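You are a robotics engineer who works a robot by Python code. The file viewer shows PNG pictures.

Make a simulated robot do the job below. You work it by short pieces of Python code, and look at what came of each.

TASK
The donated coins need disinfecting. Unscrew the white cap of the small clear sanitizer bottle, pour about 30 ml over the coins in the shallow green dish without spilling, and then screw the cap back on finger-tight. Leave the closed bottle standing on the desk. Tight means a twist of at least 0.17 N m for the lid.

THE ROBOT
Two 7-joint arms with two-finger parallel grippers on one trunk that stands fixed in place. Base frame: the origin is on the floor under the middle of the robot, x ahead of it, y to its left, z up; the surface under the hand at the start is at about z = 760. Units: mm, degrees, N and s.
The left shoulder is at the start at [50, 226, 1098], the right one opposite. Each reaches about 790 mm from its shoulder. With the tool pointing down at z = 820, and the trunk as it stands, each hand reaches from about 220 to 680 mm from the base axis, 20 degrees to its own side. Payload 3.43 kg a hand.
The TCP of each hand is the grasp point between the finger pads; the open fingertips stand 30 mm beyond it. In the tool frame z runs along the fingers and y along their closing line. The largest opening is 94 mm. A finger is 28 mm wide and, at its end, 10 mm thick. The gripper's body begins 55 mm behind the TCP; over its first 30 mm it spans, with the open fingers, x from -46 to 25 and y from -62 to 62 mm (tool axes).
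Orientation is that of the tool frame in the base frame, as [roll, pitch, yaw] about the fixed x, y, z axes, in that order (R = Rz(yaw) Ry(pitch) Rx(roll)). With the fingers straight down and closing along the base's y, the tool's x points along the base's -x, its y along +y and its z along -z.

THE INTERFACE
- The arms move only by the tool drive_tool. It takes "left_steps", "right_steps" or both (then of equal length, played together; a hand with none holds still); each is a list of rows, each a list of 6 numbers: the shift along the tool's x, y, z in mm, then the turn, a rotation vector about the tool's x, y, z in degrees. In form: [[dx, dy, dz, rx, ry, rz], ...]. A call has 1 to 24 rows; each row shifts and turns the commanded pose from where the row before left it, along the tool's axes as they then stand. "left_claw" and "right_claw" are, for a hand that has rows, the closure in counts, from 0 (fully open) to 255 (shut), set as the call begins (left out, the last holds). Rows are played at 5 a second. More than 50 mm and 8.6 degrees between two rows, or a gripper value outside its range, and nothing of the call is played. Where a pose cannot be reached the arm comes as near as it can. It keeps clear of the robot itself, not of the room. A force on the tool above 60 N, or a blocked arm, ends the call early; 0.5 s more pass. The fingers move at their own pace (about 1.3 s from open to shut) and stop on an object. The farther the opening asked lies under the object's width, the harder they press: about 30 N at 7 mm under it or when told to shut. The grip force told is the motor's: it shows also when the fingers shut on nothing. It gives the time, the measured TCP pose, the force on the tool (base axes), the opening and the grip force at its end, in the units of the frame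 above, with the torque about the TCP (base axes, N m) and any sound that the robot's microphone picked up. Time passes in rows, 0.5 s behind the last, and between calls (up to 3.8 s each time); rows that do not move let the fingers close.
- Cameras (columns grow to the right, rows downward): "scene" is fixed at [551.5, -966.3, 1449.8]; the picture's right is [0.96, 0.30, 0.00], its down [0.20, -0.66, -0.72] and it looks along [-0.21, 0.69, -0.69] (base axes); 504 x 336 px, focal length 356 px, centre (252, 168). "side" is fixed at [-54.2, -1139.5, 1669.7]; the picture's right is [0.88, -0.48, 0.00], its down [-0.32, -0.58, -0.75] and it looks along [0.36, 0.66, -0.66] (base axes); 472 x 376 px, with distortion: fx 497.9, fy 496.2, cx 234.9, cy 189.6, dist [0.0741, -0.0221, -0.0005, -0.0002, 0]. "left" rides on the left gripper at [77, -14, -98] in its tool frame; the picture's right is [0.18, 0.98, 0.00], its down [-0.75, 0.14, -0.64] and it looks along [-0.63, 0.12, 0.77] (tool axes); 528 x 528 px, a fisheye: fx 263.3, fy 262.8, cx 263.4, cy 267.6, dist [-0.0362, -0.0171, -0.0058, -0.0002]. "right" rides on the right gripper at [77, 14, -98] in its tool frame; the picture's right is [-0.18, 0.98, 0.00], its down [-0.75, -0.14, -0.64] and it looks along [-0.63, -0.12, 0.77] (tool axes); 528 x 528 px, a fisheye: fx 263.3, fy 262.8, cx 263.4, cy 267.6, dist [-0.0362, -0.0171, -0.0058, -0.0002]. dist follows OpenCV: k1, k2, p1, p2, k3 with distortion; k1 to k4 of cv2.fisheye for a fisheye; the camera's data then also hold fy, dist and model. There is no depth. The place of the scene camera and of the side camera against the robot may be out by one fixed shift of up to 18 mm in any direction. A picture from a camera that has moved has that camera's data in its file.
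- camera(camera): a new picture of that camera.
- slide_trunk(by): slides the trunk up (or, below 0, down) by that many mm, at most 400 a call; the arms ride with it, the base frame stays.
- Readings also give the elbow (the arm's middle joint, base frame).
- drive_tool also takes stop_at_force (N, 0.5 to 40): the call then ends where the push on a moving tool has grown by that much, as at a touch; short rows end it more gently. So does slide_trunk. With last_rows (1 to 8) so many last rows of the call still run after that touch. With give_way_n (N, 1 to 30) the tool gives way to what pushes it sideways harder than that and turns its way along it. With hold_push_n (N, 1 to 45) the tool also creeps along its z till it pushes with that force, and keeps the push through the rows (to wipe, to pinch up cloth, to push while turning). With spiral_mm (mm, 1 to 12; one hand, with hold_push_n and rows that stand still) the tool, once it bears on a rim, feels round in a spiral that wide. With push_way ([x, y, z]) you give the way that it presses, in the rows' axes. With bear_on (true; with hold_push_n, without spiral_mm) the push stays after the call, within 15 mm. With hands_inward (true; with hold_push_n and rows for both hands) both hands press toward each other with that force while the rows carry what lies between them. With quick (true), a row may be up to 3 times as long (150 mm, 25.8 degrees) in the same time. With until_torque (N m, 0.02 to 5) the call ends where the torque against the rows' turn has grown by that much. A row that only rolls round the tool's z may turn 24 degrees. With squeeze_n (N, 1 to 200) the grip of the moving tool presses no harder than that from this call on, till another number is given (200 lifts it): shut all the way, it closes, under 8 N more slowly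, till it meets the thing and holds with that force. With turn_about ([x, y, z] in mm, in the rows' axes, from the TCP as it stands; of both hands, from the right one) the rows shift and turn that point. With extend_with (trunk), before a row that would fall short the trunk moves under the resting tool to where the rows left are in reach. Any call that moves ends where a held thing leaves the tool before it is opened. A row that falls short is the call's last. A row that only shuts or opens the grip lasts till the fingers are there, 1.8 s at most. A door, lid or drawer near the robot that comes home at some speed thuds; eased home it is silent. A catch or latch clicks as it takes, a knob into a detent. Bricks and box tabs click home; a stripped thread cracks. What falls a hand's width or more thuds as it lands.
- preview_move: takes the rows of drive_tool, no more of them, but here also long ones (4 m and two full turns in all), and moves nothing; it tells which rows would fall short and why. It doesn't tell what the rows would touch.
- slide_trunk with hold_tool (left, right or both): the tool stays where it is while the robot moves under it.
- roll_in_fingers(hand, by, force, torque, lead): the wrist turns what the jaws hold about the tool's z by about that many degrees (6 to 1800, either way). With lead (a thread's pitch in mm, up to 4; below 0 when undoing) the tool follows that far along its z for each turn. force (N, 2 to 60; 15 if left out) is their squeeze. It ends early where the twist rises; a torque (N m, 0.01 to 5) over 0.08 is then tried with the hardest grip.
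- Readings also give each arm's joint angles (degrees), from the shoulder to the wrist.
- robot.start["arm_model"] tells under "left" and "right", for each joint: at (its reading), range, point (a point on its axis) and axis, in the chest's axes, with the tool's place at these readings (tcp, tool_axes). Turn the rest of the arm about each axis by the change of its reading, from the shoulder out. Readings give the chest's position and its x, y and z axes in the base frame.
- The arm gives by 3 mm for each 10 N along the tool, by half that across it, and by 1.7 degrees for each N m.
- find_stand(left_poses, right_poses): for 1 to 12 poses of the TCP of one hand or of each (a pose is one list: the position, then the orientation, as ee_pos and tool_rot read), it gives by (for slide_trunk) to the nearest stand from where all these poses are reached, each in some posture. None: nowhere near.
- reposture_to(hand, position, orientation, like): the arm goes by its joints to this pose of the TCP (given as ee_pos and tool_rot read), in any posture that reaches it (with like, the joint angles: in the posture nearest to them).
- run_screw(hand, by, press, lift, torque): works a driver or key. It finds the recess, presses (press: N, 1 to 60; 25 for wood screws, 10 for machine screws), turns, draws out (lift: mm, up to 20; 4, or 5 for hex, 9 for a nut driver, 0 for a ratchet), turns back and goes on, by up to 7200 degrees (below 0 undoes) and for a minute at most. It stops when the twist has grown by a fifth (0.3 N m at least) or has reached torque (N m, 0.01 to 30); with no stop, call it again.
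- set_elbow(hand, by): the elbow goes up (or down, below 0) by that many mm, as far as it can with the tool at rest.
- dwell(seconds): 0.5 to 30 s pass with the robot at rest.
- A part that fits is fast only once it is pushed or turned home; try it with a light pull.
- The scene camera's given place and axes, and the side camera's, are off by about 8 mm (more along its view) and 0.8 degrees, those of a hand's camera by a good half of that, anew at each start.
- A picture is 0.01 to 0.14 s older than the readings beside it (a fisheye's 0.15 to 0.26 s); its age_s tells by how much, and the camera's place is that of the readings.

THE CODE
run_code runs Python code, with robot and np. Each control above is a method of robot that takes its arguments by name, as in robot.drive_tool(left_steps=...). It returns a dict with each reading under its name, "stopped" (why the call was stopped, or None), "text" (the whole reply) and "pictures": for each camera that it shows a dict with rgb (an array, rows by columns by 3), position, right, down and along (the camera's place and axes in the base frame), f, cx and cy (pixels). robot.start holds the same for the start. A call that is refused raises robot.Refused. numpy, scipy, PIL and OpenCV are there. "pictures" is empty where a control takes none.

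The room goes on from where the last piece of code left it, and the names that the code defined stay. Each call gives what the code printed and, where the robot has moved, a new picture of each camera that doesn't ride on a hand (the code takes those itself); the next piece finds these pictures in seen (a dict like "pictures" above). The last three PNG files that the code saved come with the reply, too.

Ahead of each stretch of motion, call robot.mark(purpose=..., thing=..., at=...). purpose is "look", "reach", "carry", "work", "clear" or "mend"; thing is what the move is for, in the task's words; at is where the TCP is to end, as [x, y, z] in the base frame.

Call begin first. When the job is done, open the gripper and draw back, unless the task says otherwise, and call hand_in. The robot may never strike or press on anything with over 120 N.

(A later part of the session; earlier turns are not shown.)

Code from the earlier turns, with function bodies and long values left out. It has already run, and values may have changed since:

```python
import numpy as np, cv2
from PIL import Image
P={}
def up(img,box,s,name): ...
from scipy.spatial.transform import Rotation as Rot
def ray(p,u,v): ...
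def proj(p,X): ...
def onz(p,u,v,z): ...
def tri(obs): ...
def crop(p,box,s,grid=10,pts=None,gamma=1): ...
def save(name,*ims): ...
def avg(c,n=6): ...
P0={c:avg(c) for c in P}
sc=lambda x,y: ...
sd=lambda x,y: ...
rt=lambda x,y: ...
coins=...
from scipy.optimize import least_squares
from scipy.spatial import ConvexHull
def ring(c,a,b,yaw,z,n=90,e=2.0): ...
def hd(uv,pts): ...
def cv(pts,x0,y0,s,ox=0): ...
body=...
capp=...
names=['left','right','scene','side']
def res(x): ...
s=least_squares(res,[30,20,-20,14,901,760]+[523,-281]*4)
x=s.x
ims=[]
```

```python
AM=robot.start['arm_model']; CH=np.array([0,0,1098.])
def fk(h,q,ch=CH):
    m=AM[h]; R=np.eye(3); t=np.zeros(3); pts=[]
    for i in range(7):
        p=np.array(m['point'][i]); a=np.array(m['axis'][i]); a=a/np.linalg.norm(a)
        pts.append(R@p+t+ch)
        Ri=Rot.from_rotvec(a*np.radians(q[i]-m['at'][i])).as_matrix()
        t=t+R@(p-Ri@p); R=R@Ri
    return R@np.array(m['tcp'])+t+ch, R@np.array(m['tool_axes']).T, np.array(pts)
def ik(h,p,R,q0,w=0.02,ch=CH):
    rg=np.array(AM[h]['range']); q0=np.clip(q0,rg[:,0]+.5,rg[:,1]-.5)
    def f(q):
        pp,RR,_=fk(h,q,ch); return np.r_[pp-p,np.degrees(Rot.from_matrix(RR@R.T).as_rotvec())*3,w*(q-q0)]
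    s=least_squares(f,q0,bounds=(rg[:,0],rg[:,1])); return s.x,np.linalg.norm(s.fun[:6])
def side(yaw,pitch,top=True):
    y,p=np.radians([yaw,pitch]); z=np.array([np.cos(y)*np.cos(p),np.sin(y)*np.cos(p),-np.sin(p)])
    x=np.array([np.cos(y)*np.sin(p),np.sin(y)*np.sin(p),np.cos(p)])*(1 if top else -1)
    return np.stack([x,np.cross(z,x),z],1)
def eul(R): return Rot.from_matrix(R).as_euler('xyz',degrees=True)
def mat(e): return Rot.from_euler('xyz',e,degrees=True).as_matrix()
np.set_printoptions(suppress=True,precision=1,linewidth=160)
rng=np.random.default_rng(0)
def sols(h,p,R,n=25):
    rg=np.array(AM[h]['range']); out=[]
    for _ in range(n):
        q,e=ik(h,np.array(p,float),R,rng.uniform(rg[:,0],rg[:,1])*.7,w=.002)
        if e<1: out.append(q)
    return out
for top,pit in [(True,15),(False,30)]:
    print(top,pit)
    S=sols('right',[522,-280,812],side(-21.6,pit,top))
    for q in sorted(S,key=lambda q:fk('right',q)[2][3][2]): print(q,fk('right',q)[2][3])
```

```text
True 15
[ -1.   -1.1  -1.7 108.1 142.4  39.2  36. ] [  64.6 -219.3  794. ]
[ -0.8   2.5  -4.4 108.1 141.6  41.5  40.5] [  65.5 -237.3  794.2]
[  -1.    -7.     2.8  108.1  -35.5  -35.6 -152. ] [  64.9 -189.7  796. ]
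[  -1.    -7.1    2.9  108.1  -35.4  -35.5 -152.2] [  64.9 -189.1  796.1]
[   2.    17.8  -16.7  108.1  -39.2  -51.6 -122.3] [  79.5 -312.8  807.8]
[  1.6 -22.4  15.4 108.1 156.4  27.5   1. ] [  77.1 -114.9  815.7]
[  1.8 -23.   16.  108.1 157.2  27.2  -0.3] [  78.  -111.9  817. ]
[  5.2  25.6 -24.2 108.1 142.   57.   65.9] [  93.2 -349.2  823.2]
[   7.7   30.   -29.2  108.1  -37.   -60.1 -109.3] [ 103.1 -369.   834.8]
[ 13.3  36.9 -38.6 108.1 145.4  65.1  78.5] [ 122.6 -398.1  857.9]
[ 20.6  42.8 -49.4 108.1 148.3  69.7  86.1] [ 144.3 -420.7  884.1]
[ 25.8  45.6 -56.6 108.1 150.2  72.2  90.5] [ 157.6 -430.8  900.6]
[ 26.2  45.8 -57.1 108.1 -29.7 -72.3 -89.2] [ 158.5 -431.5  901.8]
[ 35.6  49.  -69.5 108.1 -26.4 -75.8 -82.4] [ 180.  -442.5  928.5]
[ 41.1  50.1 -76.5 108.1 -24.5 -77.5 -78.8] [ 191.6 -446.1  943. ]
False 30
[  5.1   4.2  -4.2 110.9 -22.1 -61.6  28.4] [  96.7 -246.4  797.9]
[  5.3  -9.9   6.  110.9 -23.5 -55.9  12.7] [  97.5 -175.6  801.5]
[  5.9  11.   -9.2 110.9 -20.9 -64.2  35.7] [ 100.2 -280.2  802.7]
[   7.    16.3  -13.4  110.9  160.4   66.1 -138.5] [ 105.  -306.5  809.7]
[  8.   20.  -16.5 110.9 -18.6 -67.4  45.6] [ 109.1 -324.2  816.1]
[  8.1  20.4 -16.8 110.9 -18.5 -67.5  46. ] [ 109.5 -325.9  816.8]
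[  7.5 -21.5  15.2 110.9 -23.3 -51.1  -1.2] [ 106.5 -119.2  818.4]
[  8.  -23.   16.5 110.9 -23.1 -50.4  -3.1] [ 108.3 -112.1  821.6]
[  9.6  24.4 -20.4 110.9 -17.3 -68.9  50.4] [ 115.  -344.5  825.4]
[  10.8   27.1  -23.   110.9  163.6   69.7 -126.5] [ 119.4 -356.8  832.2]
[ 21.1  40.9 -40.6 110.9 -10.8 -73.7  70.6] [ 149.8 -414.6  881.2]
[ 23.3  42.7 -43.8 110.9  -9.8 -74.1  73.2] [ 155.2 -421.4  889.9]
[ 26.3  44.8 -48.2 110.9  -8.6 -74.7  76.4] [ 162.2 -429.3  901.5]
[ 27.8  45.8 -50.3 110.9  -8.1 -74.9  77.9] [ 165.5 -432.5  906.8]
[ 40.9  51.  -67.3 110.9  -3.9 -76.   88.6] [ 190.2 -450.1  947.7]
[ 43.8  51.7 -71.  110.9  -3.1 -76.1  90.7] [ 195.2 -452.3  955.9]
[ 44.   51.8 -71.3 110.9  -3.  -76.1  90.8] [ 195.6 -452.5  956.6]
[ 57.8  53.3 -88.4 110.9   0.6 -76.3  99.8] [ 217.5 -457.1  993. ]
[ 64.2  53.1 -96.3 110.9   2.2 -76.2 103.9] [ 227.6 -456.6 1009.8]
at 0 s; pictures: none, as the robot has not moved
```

```python
def rv(ax,a): return Rot.from_rotvec(np.array(ax,float)/np.linalg.norm(ax)*np.radians(a)).as_matrix()
qA=np.array([13.3,36.9,-38.6,108.1,-34.6,-65.1,-101.5]); qB=np.array([13.3,36.9,-38.6,108.1,145.4,65.1,78.5])
for nm,q0 in (('A',qA),('B',qB)):
    print(nm)
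    R=side(-21.6,15); q,e=ik('right',np.array([522,-280,812.])-100*R[:,2],R,q0); print('pre',q,round(e,1),fk('right',q)[2][3])
    q1,e=ik('right',np.array([440,-150,850.]),side(15,15),q); print('hold',q1,round(e,1),fk('right',q1)[2][3])
    for yaw,sg in ((-90,-1),(-65,-1),(-45,-1),(-20,1),(-45,1),(-90,1)):
        q=q0
        for th in (30,60,90):
            a=np.array([np.cos(np.radians(yaw)),np.sin(np.radians(yaw)),0]); Rt=rv(a,sg*th)
            R=Rt@side(yaw,15); p=np.array([372,-556,825+(90-th)*.8])-Rt@np.array([0,0,83.])
            q,e=ik('right',p,R,q); print(yaw,sg,th,q,round(e,1),fk('right',q)[2][3],p)
q0=np.array(robot.start['right_joint angles'])
R=side(-21.6,15)
for qq in (qA,qB):
    q1,e=ik('right',np.array([522,-280,812.])-100*R[:,2],R,qq)
    for s in np.linspace(0,1,9):
        p,RR,pts=fk('right',q0+(q1-q0)*s); print(p,RR[:,2]*10,pts[3])
    print()
```

```text
A
pre [   2.9   38.5  -41.3  127.   -41.6  -78.  -103.9] 0.0 [  77.4 -404.4  853.1]
hold [  10.9   49.   -48.9  129.2  -26.5  -48.1 -109.8] 0.0 [ 102.9 -445.   893.7]
-90 -1 30 [   0.7   46.6  -16.    97.7  -28.9 -112.2 -109.5] 0.0 [  71.8 -442.4  885.3] [ 330.5 -556.   801.1]
-90 -1 60 [  -3.7   41.6   -9.9   98.2  -39.9 -115.  -142.9] 0.0 [  54.8 -424.7  867.7] [ 300.1 -556.   807.5]
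-90 -1 90 [  -6.    40.6   -8.7   97.7  -48.9 -115.  -172. ] 9.0 [  45.5 -420.8  864.4] [ 289. -556.  825.]
-65 -1 30 [-17.2  64.  -15.6 108.3 -22.  -92.3 -98.6] 0.0 [  27.5 -496.3  960.5] [ 334.4 -573.5  801.1]
-65 -1 60 [ -16.1   68.7  -22.6  107.4  -21.2 -100.2 -120.6] 0.0 [  35.2 -505.9  980.1] [ 306.9 -586.4  807.5]
-65 -1 90 [ -12.2   71.5  -30.   106.5  -23.8 -106.7 -146.3] 0.0 [  44.6 -510.5  990.8] [ 296.8 -591.1  825. ]
-45 -1 30 [ -3.2  87.3 -50.3 109.6 -22.  -77.8 -74.2] 0.0 [  61.1 -528.3 1067.5] [ 342.7 -585.3  801.1]
-45 -1 60 [  -3.6   86.9  -52.2  107.4  -23.   -84.5 -100.5] 0.0 [  60.2 -528.1 1065. ] [ 321.2 -606.8  807.5]
-45 -1 90 [  -3.1   86.2  -53.7  106.1  -26.9  -91.1 -128.4] 0.0 [  59.9 -527.7 1061.2] [ 313.3 -614.7  825. ]
-20 1 30 [ -1.5  92.7 -58.3 106.4 -61.4 -53.3   5.6] 0.0 [  60.5 -529.9 1094.8] [ 386.2 -517.   801.1]
-20 1 60 [ -1.1  89.5 -57.8 105.9 -69.8 -55.8  36.6] 0.0 [  60.3 -529.2 1078.1] [ 396.6 -488.5  807.5]
-20 1 90 [ -1.2  87.8 -57.4 105.2 -75.6 -61.5  67.5] 0.0 [  60.2 -528.5 1069. ] [ 400.4 -478.   825. ]
-45 1 30 [-25.3  33.7  14.9 109.7 -33.4 -38.2 -74.8] 0.0 [ -39.3 -398.2  863.7] [ 401.3 -526.7  801.1]
-45 1 60 [-18.6  19.6  20.6 107.6 -32.7 -23.3 -61.8] 0.0 [ -22.8 -334.1  823. ] [ 422.8 -505.2  807.5]
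-45 1 90 [-13.3   8.7  27.4 106.3 -25.4 -10.3 -51.3] 0.0 [  -1.3 -280.8  803. ] [ 430.7 -497.3  825. ]
-90 1 30 [  5.7  33.9  -6.9  90.7 -42.7 -89.1 -61.8] 0.0 [  95.  -392.9  847.6] [ 413.5 -556.   801.1]
-90 1 60 [  8.1  30.5  -5.9  86.  -51.2 -80.3 -32.1] 0.0 [ 106.8 -378.   840.6] [ 443.9 -556.   807.5]
-90 1 90 [  9.   28.6  -5.   83.7 -60.7 -76.3  -1.1] 0.0 [ 111.5 -369.5  836.9] [ 455. -556.  825.]
B
pre [  2.9  38.5 -41.3 127.  138.4  78.   76.1] 0.0 [  77.5 -404.4  853.1]
hold [ 11.   49.  -48.9 129.2 153.5  48.1  70.2] 0.0 [ 103.  -445.   893.6]
-90 -1 30 [  0.7  46.6 -16.   97.7 151.2 112.2  70.5] 0.0 [  72.  -442.4  885.4] [ 330.5 -556.   801.1]
-90 -1 60 [ -3.7  41.6  -9.9  98.2 140.1 115.   37.1] 0.0 [  54.9 -424.7  867.7] [ 300.1 -556.   807.5]
-90 -1 90 [ -5.2  38.2  -6.7  97.8 128.5 115.    3.4] 0.0 [  47.9 -411.7  857. ] [ 289. -556.  825.]
-65 -1 30 [-17.1  64.1 -15.8 108.3 158.1  92.3  81.4] 0.0 [  27.9 -496.5  960.9] [ 334.4 -573.5  801.1]
-65 -1 60 [-16.   68.8 -22.8 107.3 158.8 100.3  59.5] 0.0 [  35.5 -506.   980.4] [ 306.9 -586.4  807.5]
-65 -1 90 [-12.1  71.5 -30.1 106.5 156.3 106.7  33.7] 0.0 [  44.8 -510.5  990.9] [ 296.8 -591.1  825. ]
-45 -1 30 [ -3.2  87.2 -50.2 109.6 158.   77.8 105.7] 0.0 [  61.1 -528.3 1067.3] [ 342.7 -585.3  801.1]
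-45 -1 60 [ -3.6  86.9 -52.2 107.4 157.   84.5  79.4] 0.0 [  60.2 -528.1 1064.8] [ 321.2 -606.8  807.5]
-45 -1 90 [ -3.1  86.2 -53.6 106.1 153.1  91.1  51.5] 0.0 [  59.9 -527.6 1061. ] [ 313.3 -614.7  825. ]
-20 1 30 [  95.6   97.5 -147.   109.7  123.8   44.2  172. ] 12.9 [  23.1 -528.2 1078.6] [ 386.2 -517.   801.1]
-20 1 60 [ 114.3  114.9 -147.   115.2  138.5   17.7  172. ] 47.4 [ -50.5 -505.8 1034.2] [ 396.6 -488.5  807.5]
-20 1 90 [ 143.9  147.  -147.   104.7  139.3  -19.3  172. ] 39.5 [ -83.  -400.2  887. ] [ 400.4 -478.   825. ]
-45 1 30 [-25.3  33.7  14.8 109.7 146.7  38.3 105.2] 0.0 [ -39.3 -398.4  863.8] [ 401.3 -526.7  801.1]
-45 1 60 [-18.6  19.6  20.6 107.6 147.3  23.3 118.2] 0.0 [ -22.8 -334.3  823.1] [ 422.8 -505.2  807.5]
-45 1 90 [-13.3   8.8  27.4 106.3 154.6  10.4 128.8] 0.0 [  -1.4 -280.9  803.1] [ 430.7 -497.3  825. ]
-90 1 30 [  5.7  33.9  -6.9  90.7 137.3  89.1 118.1] 0.0 [  95.1 -392.9  847.7] [ 413.5 -556.   801.1]
-90 1 60 [  8.1  30.5  -5.9  86.  128.8  80.3 147.8] 0.0 [ 107.  -377.9  840.6] [ 443.9 -556.   807.5]
-90 1 90 [ 10.6  11.4  14.6  83.7 102.2  59.6 172. ] 0.1 [ 123.4 -290.3  809.7] [ 455. -556.  825.]
[ 291.1 -372.4 1080.2] [  0.   0. -10.] [  14.8 -475.  1269.1]
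[ 319.4 -418.4 1023. ] [ 0.6 -1.3 -9.9] [  34.8 -503.8 1220.8]
[ 346.3 -446.9  965.5] [ 1.4 -2.5 -9.6] [  52.5 -522.1 1167. ]
[ 371.9 -455.7  911.6] [ 2.5 -3.5 -9. ] [  67.  -529.4 1109.7]
[ 395.5 -444.2  865.4] [ 3.8 -4.1 -8.3] [  77.6 -525.2 1051.3]
[ 415.7 -413.1  831.3] [ 5.2 -4.4 -7.3] [  83.8 -509.8  994.2]
[ 430.3 -365.5  813.4] [ 6.7 -4.2 -6.1] [  85.7 -483.8  940.7]
[ 436.6 -306.9  815.1] [ 8.  -3.9 -4.5] [  83.3 -448.2  893. ]
[ 432.2 -244.4  837.9] [ 9.  -3.6 -2.6] [  77.4 -404.4  853.1]

[ 291.1 -372.4 1080.2] [  0.   0. -10.] [  14.8 -475.  1269.1]
[ 346.3 -327.3 1036.8] [ 2.   3.4 -9.2] [  34.8 -503.8 1220.8]
[ 394.2 -283.9 1015.6] [ 3.9  6.  -6.9] [  52.5 -522.1 1166.9]
[ 434.8 -254.3 1007.2] [ 5.8  7.1 -4. ] [  67.  -529.4 1109.7]
[ 466.6 -242.9  998.8] [ 7.5  6.5 -1.3] [  77.6 -525.2 1051.3]
[ 486.4 -246.1  979.1] [9.  4.4 0.5] [  83.9 -509.8  994.2]
[ 489.7 -254.3  942.7] [9.8 1.6 0.7] [  85.7 -483.8  940.7]
[ 472.3 -256.5  892.4] [ 9.9 -1.3 -0.4] [  83.4 -448.2  893. ]
[ 432.2 -244.4  837.9] [ 9.  -3.6 -2.6] [  77.5 -404.4  853.1]
at 0 s; pictures: none, as the robot has not moved
```

```python
state=dict(robot.start)
def upd(r,show=True):
    global state
    state={**state,**{k:v for k,v in r.items() if k!='pictures'}}
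    if show: print(r['text'])
    return r
def pose(h): return np.array(state[h+'_ee_pos'],float),mat(state[h+'_tool_rot'])
Rg=side(-21.6,15); B0=np.array([527,-282,760.])
hdir=np.array([np.cos(np.radians(-21.6)),np.sin(np.radians(-21.6)),0])
pre=B0+np.array([0,0,110])-105*hdir
q1,e=ik('right',pre,Rg,np.array([13,48,-48,125,-34,-75,-95.]));print(pre,q1,e)
q0=np.array(robot.start['right_joint angles'])
for s in np.linspace(0,1,9):
    p,RR,pts=fk('right',q0+(q1-q0)*s); print(p,RR[:,2]*10,pts[3])
robot.mark(purpose='reach',thing='sanitizer bottle',at=[522,-280,812])
r=upd(robot.reposture_to(hand='right',position=pre.tolist(),orientation=eul(Rg).tolist(),like=q1.tolist()))
P1={c:avg(c) for c in ['right','left']}
save('a.png',crop(P1['right'],(0,0,528,528),2,grid=50))
```

```text
[ 429.4 -243.3  870. ] [  12.7   44.7  -49.2  132.1  -35.4  -87.1 -101.9] 0.0033753576567167
[ 291.1 -372.4 1080.2] [  0.   0. -10.] [  14.8 -475.  1269.1]
[ 311.4 -418.9 1024.9] [ 0.4 -1.4 -9.9] [  31.1 -502.2 1223.7]
[ 332.4 -447.8  970.5] [ 1.  -2.7 -9.6] [  47.3 -520.4 1174. ]
[ 354.8 -457.2  920.9] [ 1.9 -3.8 -9. ] [  62.7 -528.9 1121.6]
[ 378.6 -446.2  879.6] [ 3.2 -4.5 -8.3] [  76.9 -527.4 1068.2]
[ 401.6 -415.2  850.7] [ 4.8 -4.8 -7.4] [  89.3 -516.1 1015.7]
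[ 420.5 -367.1  837.8] [ 6.4 -4.7 -6.1] [  99.5 -495.3  965.7]
[ 431.1 -307.2  843.8] [ 7.9 -4.2 -4.5] [ 107.3 -465.8  920. ]
[ 429.4 -243.3  870. ] [ 9.  -3.6 -2.6] [ 112.5 -428.7  880. ]
clock: 4.3
left_ee_pos: [408.1, -45.1, 1032.1]
left_tool_rot: [-180.0, -0.1, -180.0]
left_force: [-0.9, 1.2, -0.5]
left_ft_torque: [-0.01, -0.01, 0.0]
left_width: 94.0
left_gripper_force: 0.2
left_joint angles: [99.5, 5.4, -77.8, 85.7, -81.3, 103.6, -97.7]
left_elbow: [348.9, 234.7, 1150.8]
right_ee_pos: [428.4, -242.3, 870.5]
right_tool_rot: [179.8, -75.1, -21.5]
right_force: [0.6, 0.1, 0.3]
right_ft_torque: [0.02, -0.04, -0.03]
right_width: 94.0
right_gripper_force: 0.0
right_joint angles: [12.9, 44.6, -49.3, 132.2, -35.4, -87.5, -102.1]
right_elbow: [115.2, -430.8, 876.2]
trunk travel left (down, up): [-125.0, 142.0]
chest position: [-0.5, 0.1, 1096.8]
chest axes: [[1.0, 0.0, -0.0001], [0.0, 1.0, 0.0], [0.0001, 0.0, 1.0]]
at 4 s; pictures: scene, side, a.png
```

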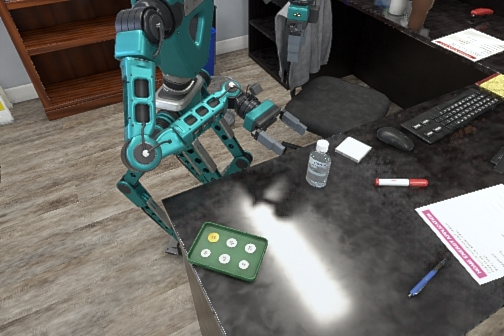

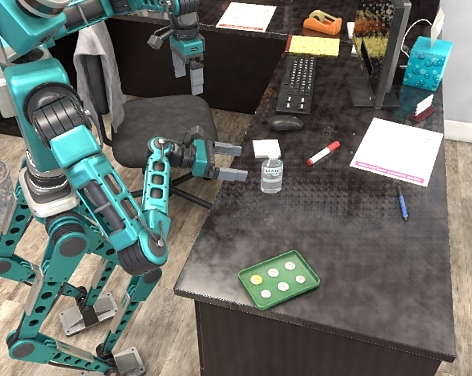

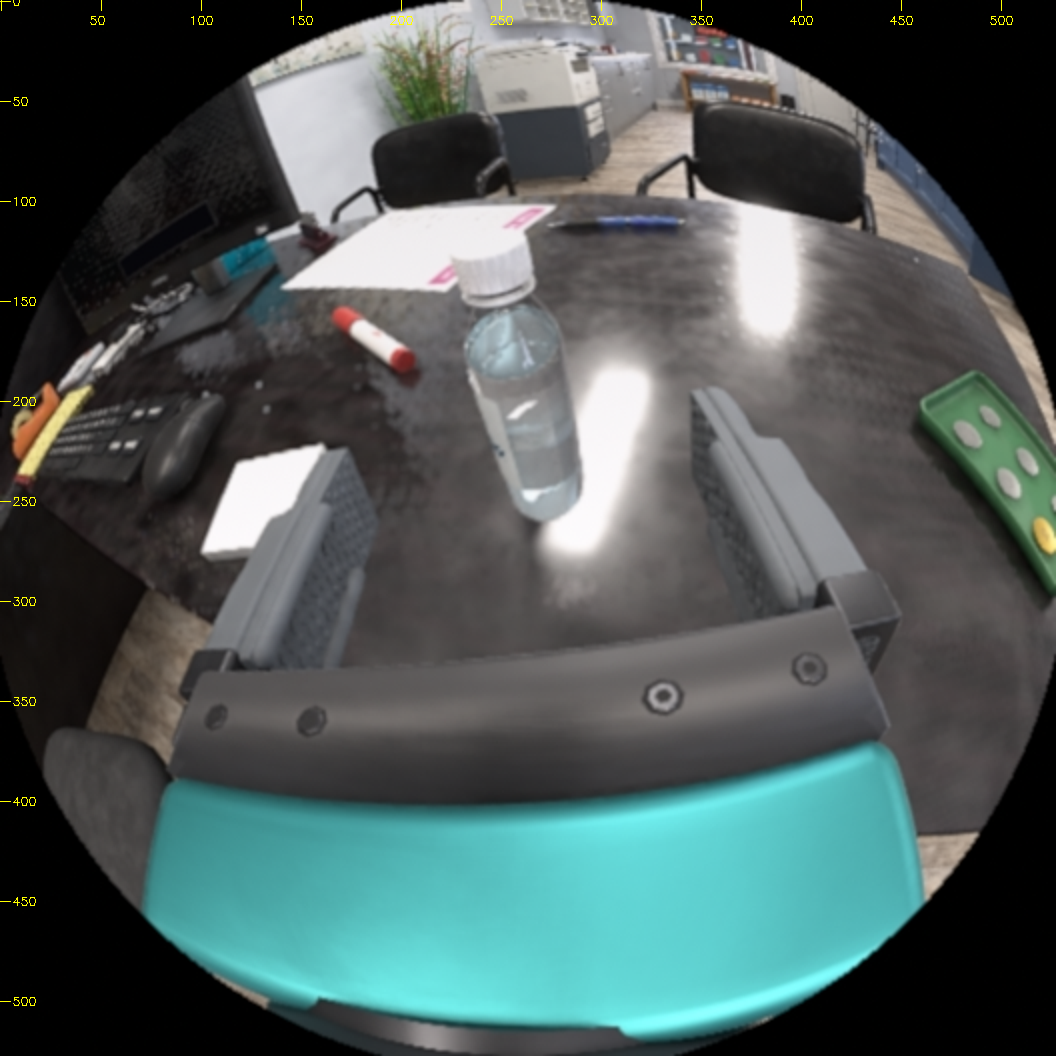

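```python
P1['right']=avg('right',10)
p=P1['right']; c=[528,-281]
pts=np.vstack([ring(c,29.3,20.4,-21.6,z) for z in (762,855)]+[ring(c,14.7,14.7,0,z) for z in (896.4,879)])
save('a.png',crop(p,(215,105,305,270),7),crop(p,(215,105,305,270),7,pts=proj(p,pts)))
for i in range(3):
    r=robot.dwell(seconds=3 if i<2 else 10); print(r['right_force'],r['right_ft_torque'],r['left_force'],r['left_ft_torque'])
print(r['text'])
```

```text
[0.0, 0.2, 0.2] [-0.02, 0.04, 0.0] [-0.6, 0.2, 0.2] [0.01, 0.03, -0.03]
[0.4, -0.3, 0.0] [-0.02, 0.0, 0.01] [-0.8, -0.6, 0.0] [-0.03, -0.01, 0.0]
[0.5, -0.8, 0.0] [-0.01, -0.03, -0.02] [0.4, 0.4, 1.0] [0.01, -0.03, -0.03]
clock: 20.3
left_ee_pos: [408.0, -45.1, 1032.0]
left_tool_rot: [-180.0, -0.1, -180.0]
left_force: [0.4, 0.4, 1.0]
left_mean force: [-0.01, 0.02, -0.03]
left_ft_torque: [0.01, -0.03, -0.03]
left_width: 94.0
left_gripper_force: 0.0
left_joint angles: [99.5, 5.4, -77.8, 85.7, -81.3, 103.6, -97.7]
left_elbow: [348.9, 234.7, 1150.8]
right_ee_pos: [428.7, -242.5, 870.4]
right_tool_rot: [179.9, -75.1, -21.5]
right_force: [0.5, -0.8, 0.0]
right_mean force: [0.05, 0.03, -0.01]
right_ft_torque: [-0.01, -0.03, -0.02]
right_width: 94.0
right_gripper_force: 0.0
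right_joint angles: [12.9, 44.6, -49.2, 132.2, -35.3, -87.5, -102.1]
right_elbow: [113.5, -428.6, 878.5]
trunk travel left (down, up): [-125.0, 142.0]
chest position: [-0.6, 0.1, 1096.8]
chest axes: [[1.0, 0.0, 0.0], [0.0, 1.0, 0.0], [0.0, 0.0, 1.0]]
at 20 s; pictures: scene, side, a.png
```

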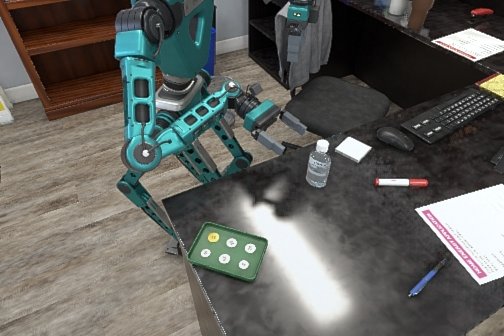

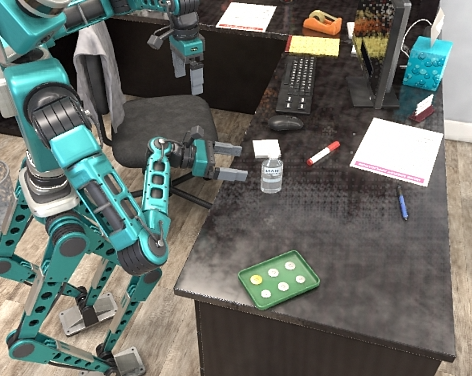

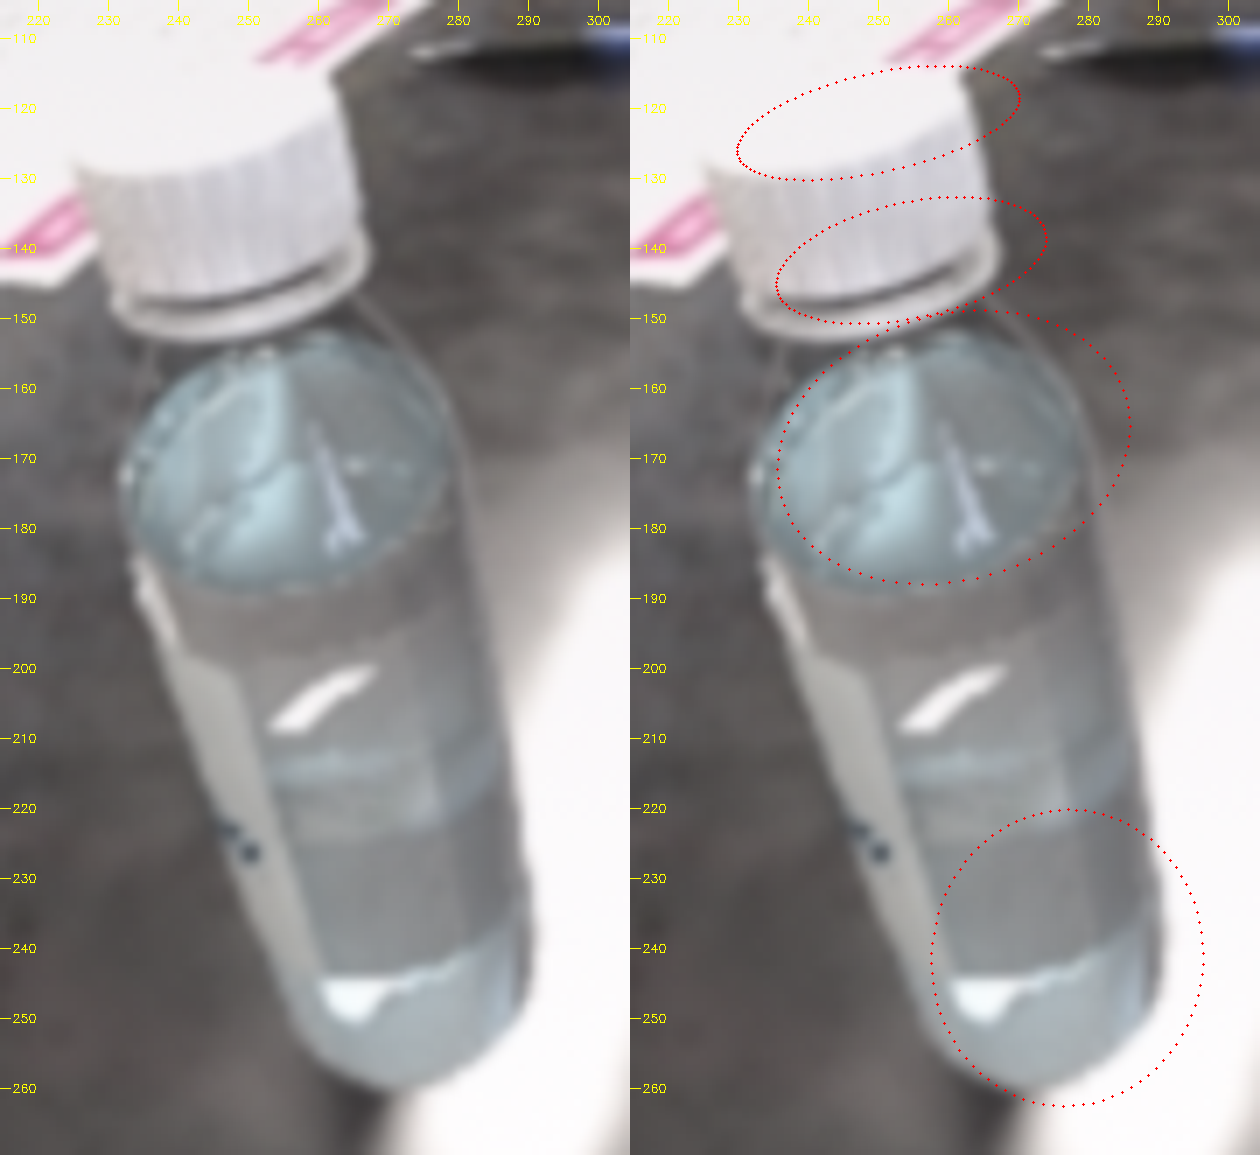

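```python
upd(r,False)
tp,tR=pose('right'); p=P1['right']
print(tR.T@(p['position']-tp))
pts=[tp+tR@np.array([x,y,z]) for x in(-14,-10,0,10,14) for y in (-47,47) for z in (30,20,10,0,-10,-20)]
save('a.png',crop(p,(110,205,210,340),7,pts=proj(p,np.array(pts))),crop(p,(330,180,430,315),7,pts=proj(p,np.array(pts))))
b1=cv([(120,470),(135,590),(180,700),(240,870),(290,1020),(330,1070),(400,1092),(470,1070),(525,1010),(535,930),(520,800),(490,620),(470,480)],215,105,7)
lq=cv([(135,490),(160,410),(230,355),(330,330),(410,375),(450,450),(420,525),(340,580),(250,595),(170,565)],215,105,7)
c1=cv([(76,175),(105,275),(335,85),(360,215)],215,105,7)
ctop=cv([(130,173),(200,165),(270,140),(315,110)],215,105,7)
cbot=cv([(160,298),(220,292),(280,275)],215,105,7)
def res(x):
    cx,cy,a,b,yaw,rc,zt,zl,zb=x; c=[cx,cy]
    R=list(hd(proj(p,np.vstack([ring(c,a,b,yaw,762),ring(c,a,b,yaw,853)])),b1))
    R+=list(hd(proj(p,ring(c,a-1.2,b-1.2,yaw,zl)),lq))
    R+=list(hd(proj(p,np.vstack([ring(c,rc,rc,0,zt),ring(c,rc,rc,0,zb)])),c1))
    R+=list(hd(proj(p,ring(c,rc,rc,0,zt)),ctop))+list(hd(proj(p,ring(c,rc,rc,0,zb)),cbot))
    R+=[(yaw+21.6)*.3]
    return np.array(R)
s=least_squares(res,[528,-279,29,20,-21.6,14.5,896,853,880]);print(s.x,np.std(s.fun))
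print('in tool',tR.T@(np.r_[s.x[:2],812]-tp))
```

```text
[ 76.6  12.7 -97.6]
[ 532.7 -277.8   29.3   20.2  -21.    14.2  897.1  851.   881.6] 0.48642190344902164
in tool [-28.2  -5.5 121. ]
at 20 s; pictures: a.png
```

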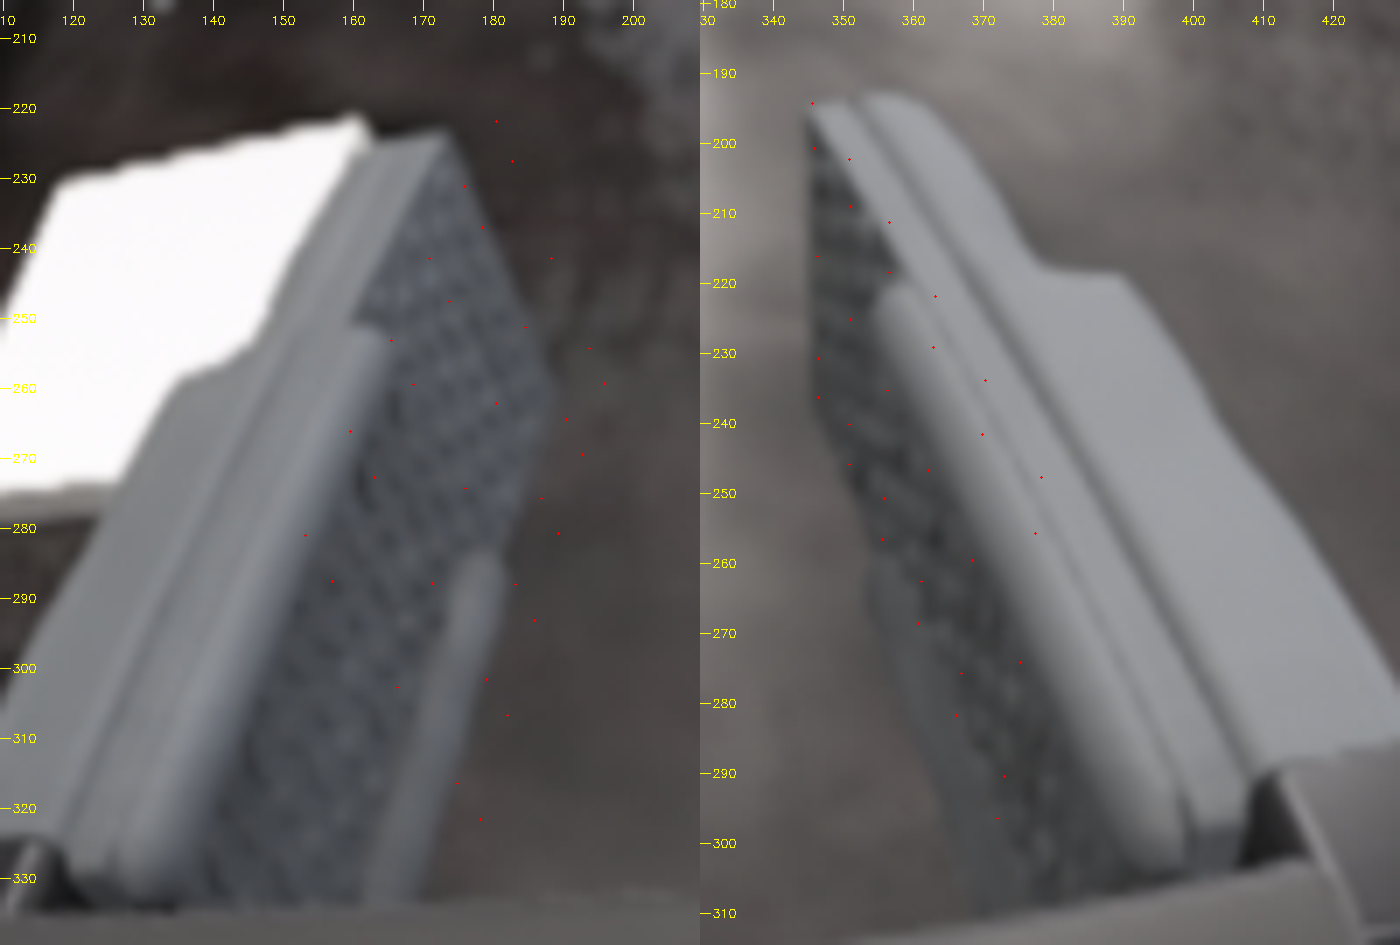

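```python
cmd={'right':(pre.copy(),Rg.copy()),'left':(np.array([408.,-45.1,1032.]),mat([180,0,180]))}
def rows_to(start,poses):
    p,R=start; out=[]
    for q,Q in poses:
        out.append([*(R.T@(q-p)).tolist(),*np.degrees(Rot.from_matrix(R.T@Q).as_rotvec()).tolist()]); p,R=q,Q
    return out
def ease(n,k=1.0):
    t=np.arange(1,n+1)/n; return (1-k)*t+k*(3*t*t-2*t**3)
def bez(pts,t):
    pts=[np.array(p,float) for p in pts]
    while len(pts)>1: pts=[a+(b-a)*t for a,b in zip(pts,pts[1:])]
    return pts[0]
def slerp(A,B,t): return A@Rot.from_rotvec(Rot.from_matrix(A.T@B).as_rotvec()*t).as_matrix()
def path(h,pts,R1=None,n=10,k=.7,start=None):
    p0,R0=start or cmd[h]; R1=R0 if R1 is None else R1
    return [(bez([p0]+list(pts),t),slerp(R0,R1,t)) for t in ease(n,k)]
def go(show=True,**kw):
    a={}; ends={}
    for h in('left','right'):
        if h in kw:
            ps=kw.pop(h); a[h+'_steps']=rows_to(cmd[h],ps); ends[h]=ps[-1]
    r=upd(robot.drive_tool(**a,**kw),show)
    for h in ends: cmd[h]=pose(h) if r['stopped'] else (ends[h][0].copy(),ends[h][1].copy())
    return r
def prev(**kw):
    print(robot.preview_move(**{h+'_steps':rows_to(cmd[h],ps) for h,ps in kw.items()})['text'])
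B0=np.array([531,-280,760.]); G=B0+[0,0,52]-2*hdir
ps=path('right',[G-60*hdir+[0,0,8],G],n=9)
prev(right=ps)
robot.mark(purpose='reach',thing='sanitizer bottle',at=G.tolist())
r=go(right=ps,right_claw=50,stop_at_force=None) if False else go(right=ps,right_claw=50)
P2={'right':avg('right',6)}
save('a.png',crop(P2['right'],(0,0,528,528),2,grid=50))
```

```text
every row is in reach
clock: 22.4
left_ee_pos: [408.0, -45.1, 1032.1]
left_tool_rot: [-180.0, -0.1, -180.0]
left_force: [-0.3, 0.6, 0.3]
left_ft_torque: [0.01, 0.0, 0.01]
left_width: 94.0
left_gripper_force: 0.1
left_joint angles: [99.5, 5.4, -77.8, 85.7, -81.3, 103.6, -97.7]
left_elbow: [348.9, 234.7, 1150.8]
right_ee_pos: [528.5, -278.9, 811.3]
right_tool_rot: [-180.0, -75.0, -21.8]
right_force: [-0.1, 0.2, -0.2]
right_ft_torque: [-0.02, 0.02, 0.0]
right_width: 76.0
right_gripper_force: 0.1
right_joint angles: [20.5, 40.9, -47.7, 106.7, -31.8, -68.8, -95.6]
right_elbow: [148.6, -412.4, 877.1]
right joints allow a turn about the tool's z of: [170.0, -130.0]
trunk travel left (down, up): [-125.0, 142.0]
chest position: [-0.6, 0.1, 1096.8]
chest axes: [[1.0, 0.0, 0.0], [0.0, 1.0, 0.0], [0.0, 0.0, 1.0]]
at 22 s; pictures: scene, side, a.png
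```

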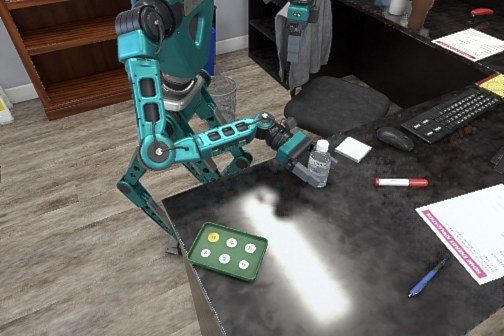

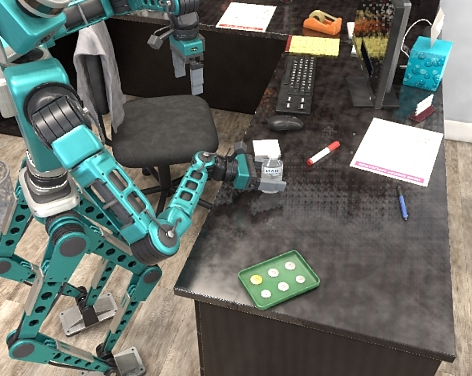

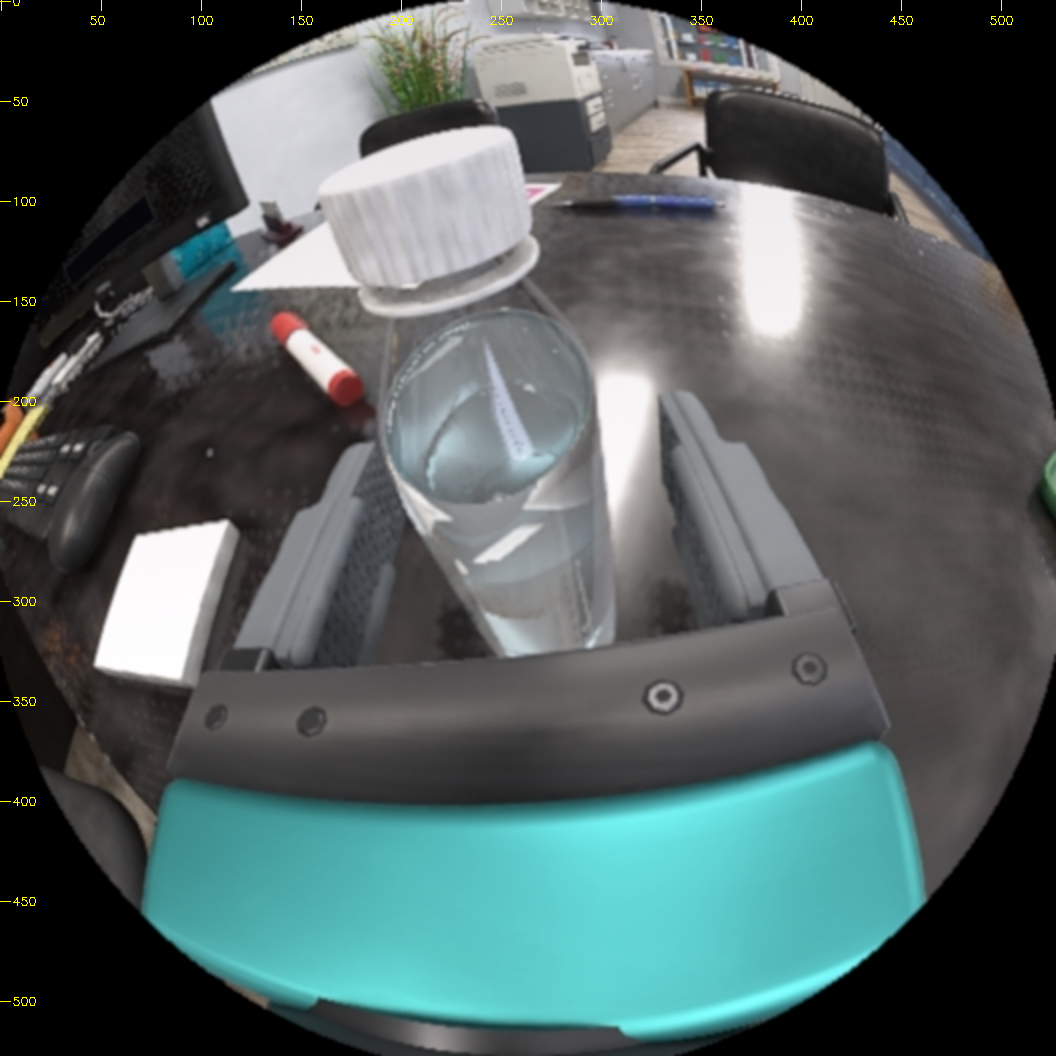

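```python
p=P2['right']; c=[532.7,-277.8]
pts=np.vstack([ring(c,29.3,20.2,-21.6,z) for z in (762,812,851)]+[ring(c,14.2,14.2,0,z) for z in (897.1,881.6)])
save('a.png',crop(p,(150,50,330,340),4,grid=20),crop(p,(150,50,330,340),4,grid=20,pts=proj(p,pts)))
save('b.png',crop(p,(150,50,310,270),6,grid=20))
```

```text
at 22 s; pictures: a.png, b.png
```

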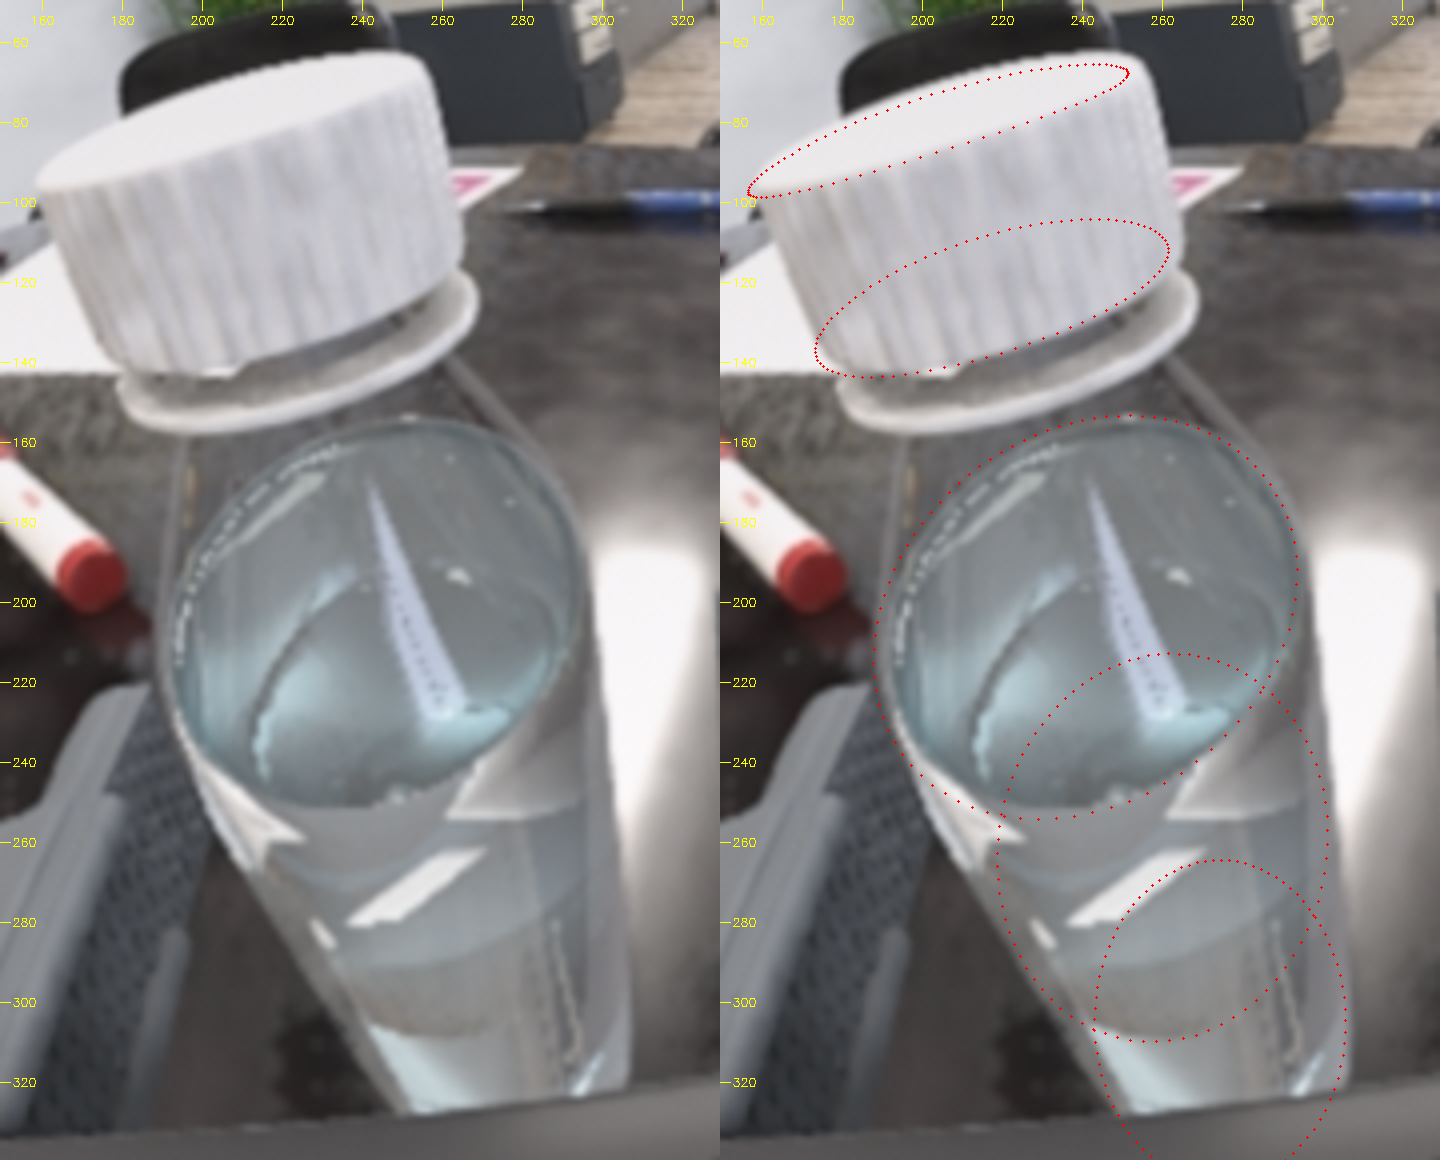

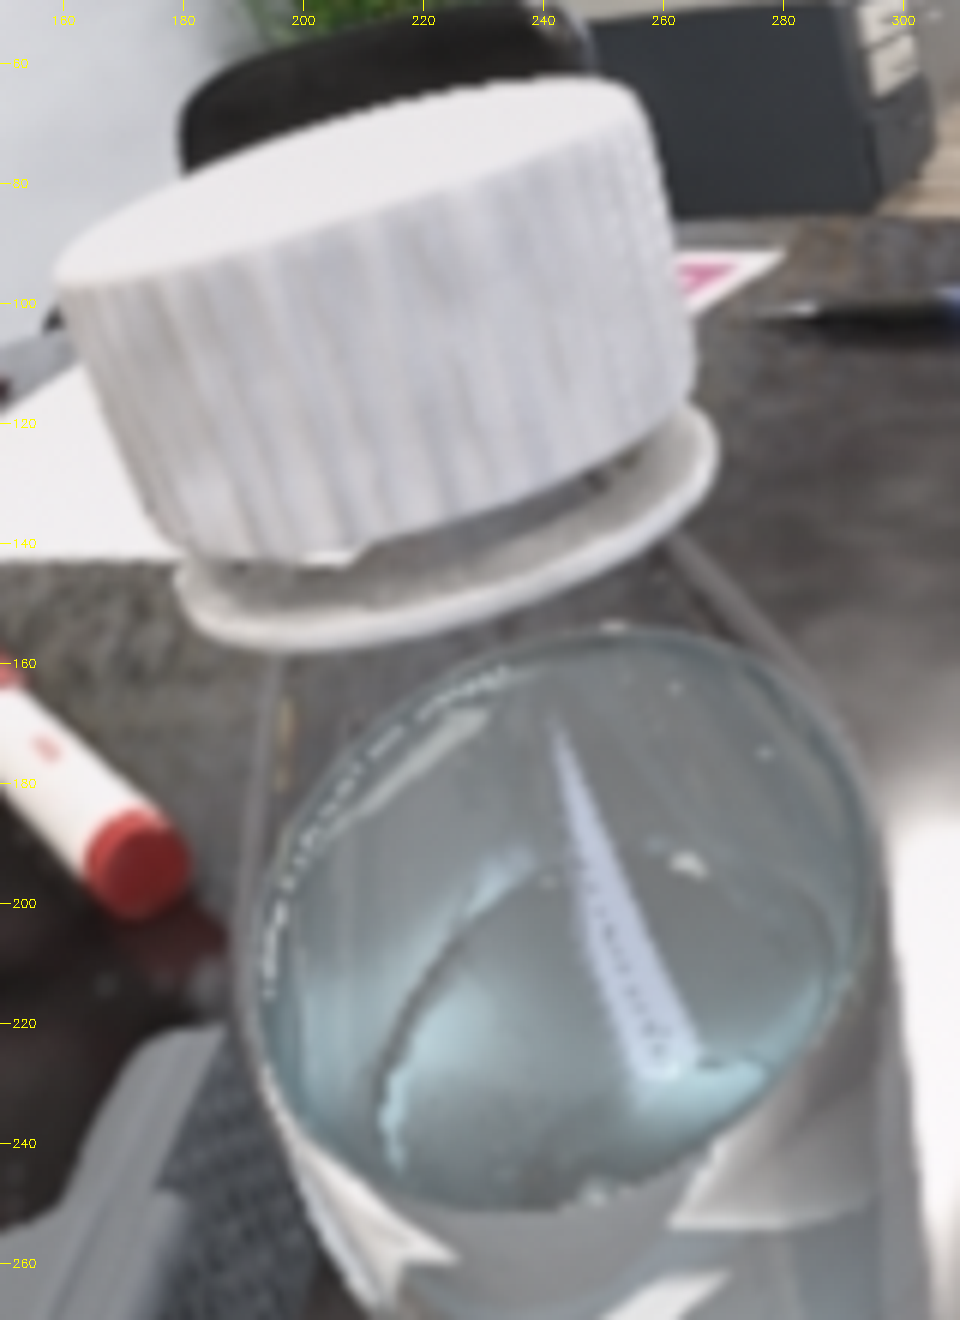

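```python
r=go(right=[cmd['right']],right_claw=255)
P3={'right':avg('right',6)}
p=P3['right']
save('a.png',crop(P2['right'],(130,50,350,340),4,grid=20),crop(p,(130,50,350,340),4,grid=20))
H=np.array([440,-150,850.]); RH=side(15,15)
ps=path('right',[G+[0,0,55],H+[20,-30,10],H],RH,n=10)
prev(right=ps)
# left-hand postures over the cap
qL=np.array(state['left_joint angles'])
for yaw in (180,150,120,210,240):
    q,e=ik('left',np.array([442,-149,948.]),mat([180,0,yaw]),qL); print(yaw,q,round(e,1),fk('left',q)[2][3])
```

```text
clock: 23.8
left_ee_pos: [407.8, -45.0, 1032.1]
left_tool_rot: [-180.0, -0.1, -180.0]
left_force: [0.7, 0.2, -0.1]
left_mean force: [-0.03, -0.07, 0.13]
left_ft_torque: [-0.03, 0.0, 0.0]
left_width: 94.0
left_gripper_force: 0.1
left_joint angles: [99.5, 5.4, -77.8, 85.7, -81.4, 103.6, -97.7]
left_elbow: [348.9, 234.7, 1150.8]
right_ee_pos: [529.4, -276.8, 811.3]
right_tool_rot: [-179.4, -75.2, -22.6]
right_force: [1.3, -1.0, 2.5]
right_mean force: [-0.23, -0.19, 0.94]
right_ft_torque: [0.05, 0.0, 0.05]
right_width: 44.5
right_gripper_force: 29.8
right_joint angles: [20.4, 40.9, -47.7, 106.7, -32.0, -68.8, -95.4]
right_elbow: [146.5, -414.3, 876.4]
right joints allow a turn about the tool's z of: [170.0, -130.0]
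trunk travel left (down, up): [-125.0, 142.0]
chest position: [-0.8, 0.2, 1096.9]
chest axes: [[1.0, 0.0, 0.0002], [0.0, 1.0, -0.0001], [-0.0002, 0.0001, 1.0]]
every row is in reach
180 [  93.1  -15.5  -85.9   57.4  -89.2   94.4 -107. ] 0.0 [ 336.9  125.4 1115.2]
150 [  93.1  -15.5  -85.8   57.4  -89.3   94.4 -137. ] 0.0 [ 337.   125.4 1115. ]
120 [  93.1  -15.5  -85.8   57.4  -89.3   94.5 -167. ] 0.0 [ 337.   125.4 1114.9]
210 [ 93.2 -15.5 -86.   57.4 -89.1  94.3 -77. ] 0.0 [ 336.9  125.4 1115.5]
240 [ 93.3 -15.5 -86.1  57.3 -89.   94.3 -47. ] 0.0 [ 336.9  125.4 1115.8]
at 24 s; pictures: scene, side, a.png
```

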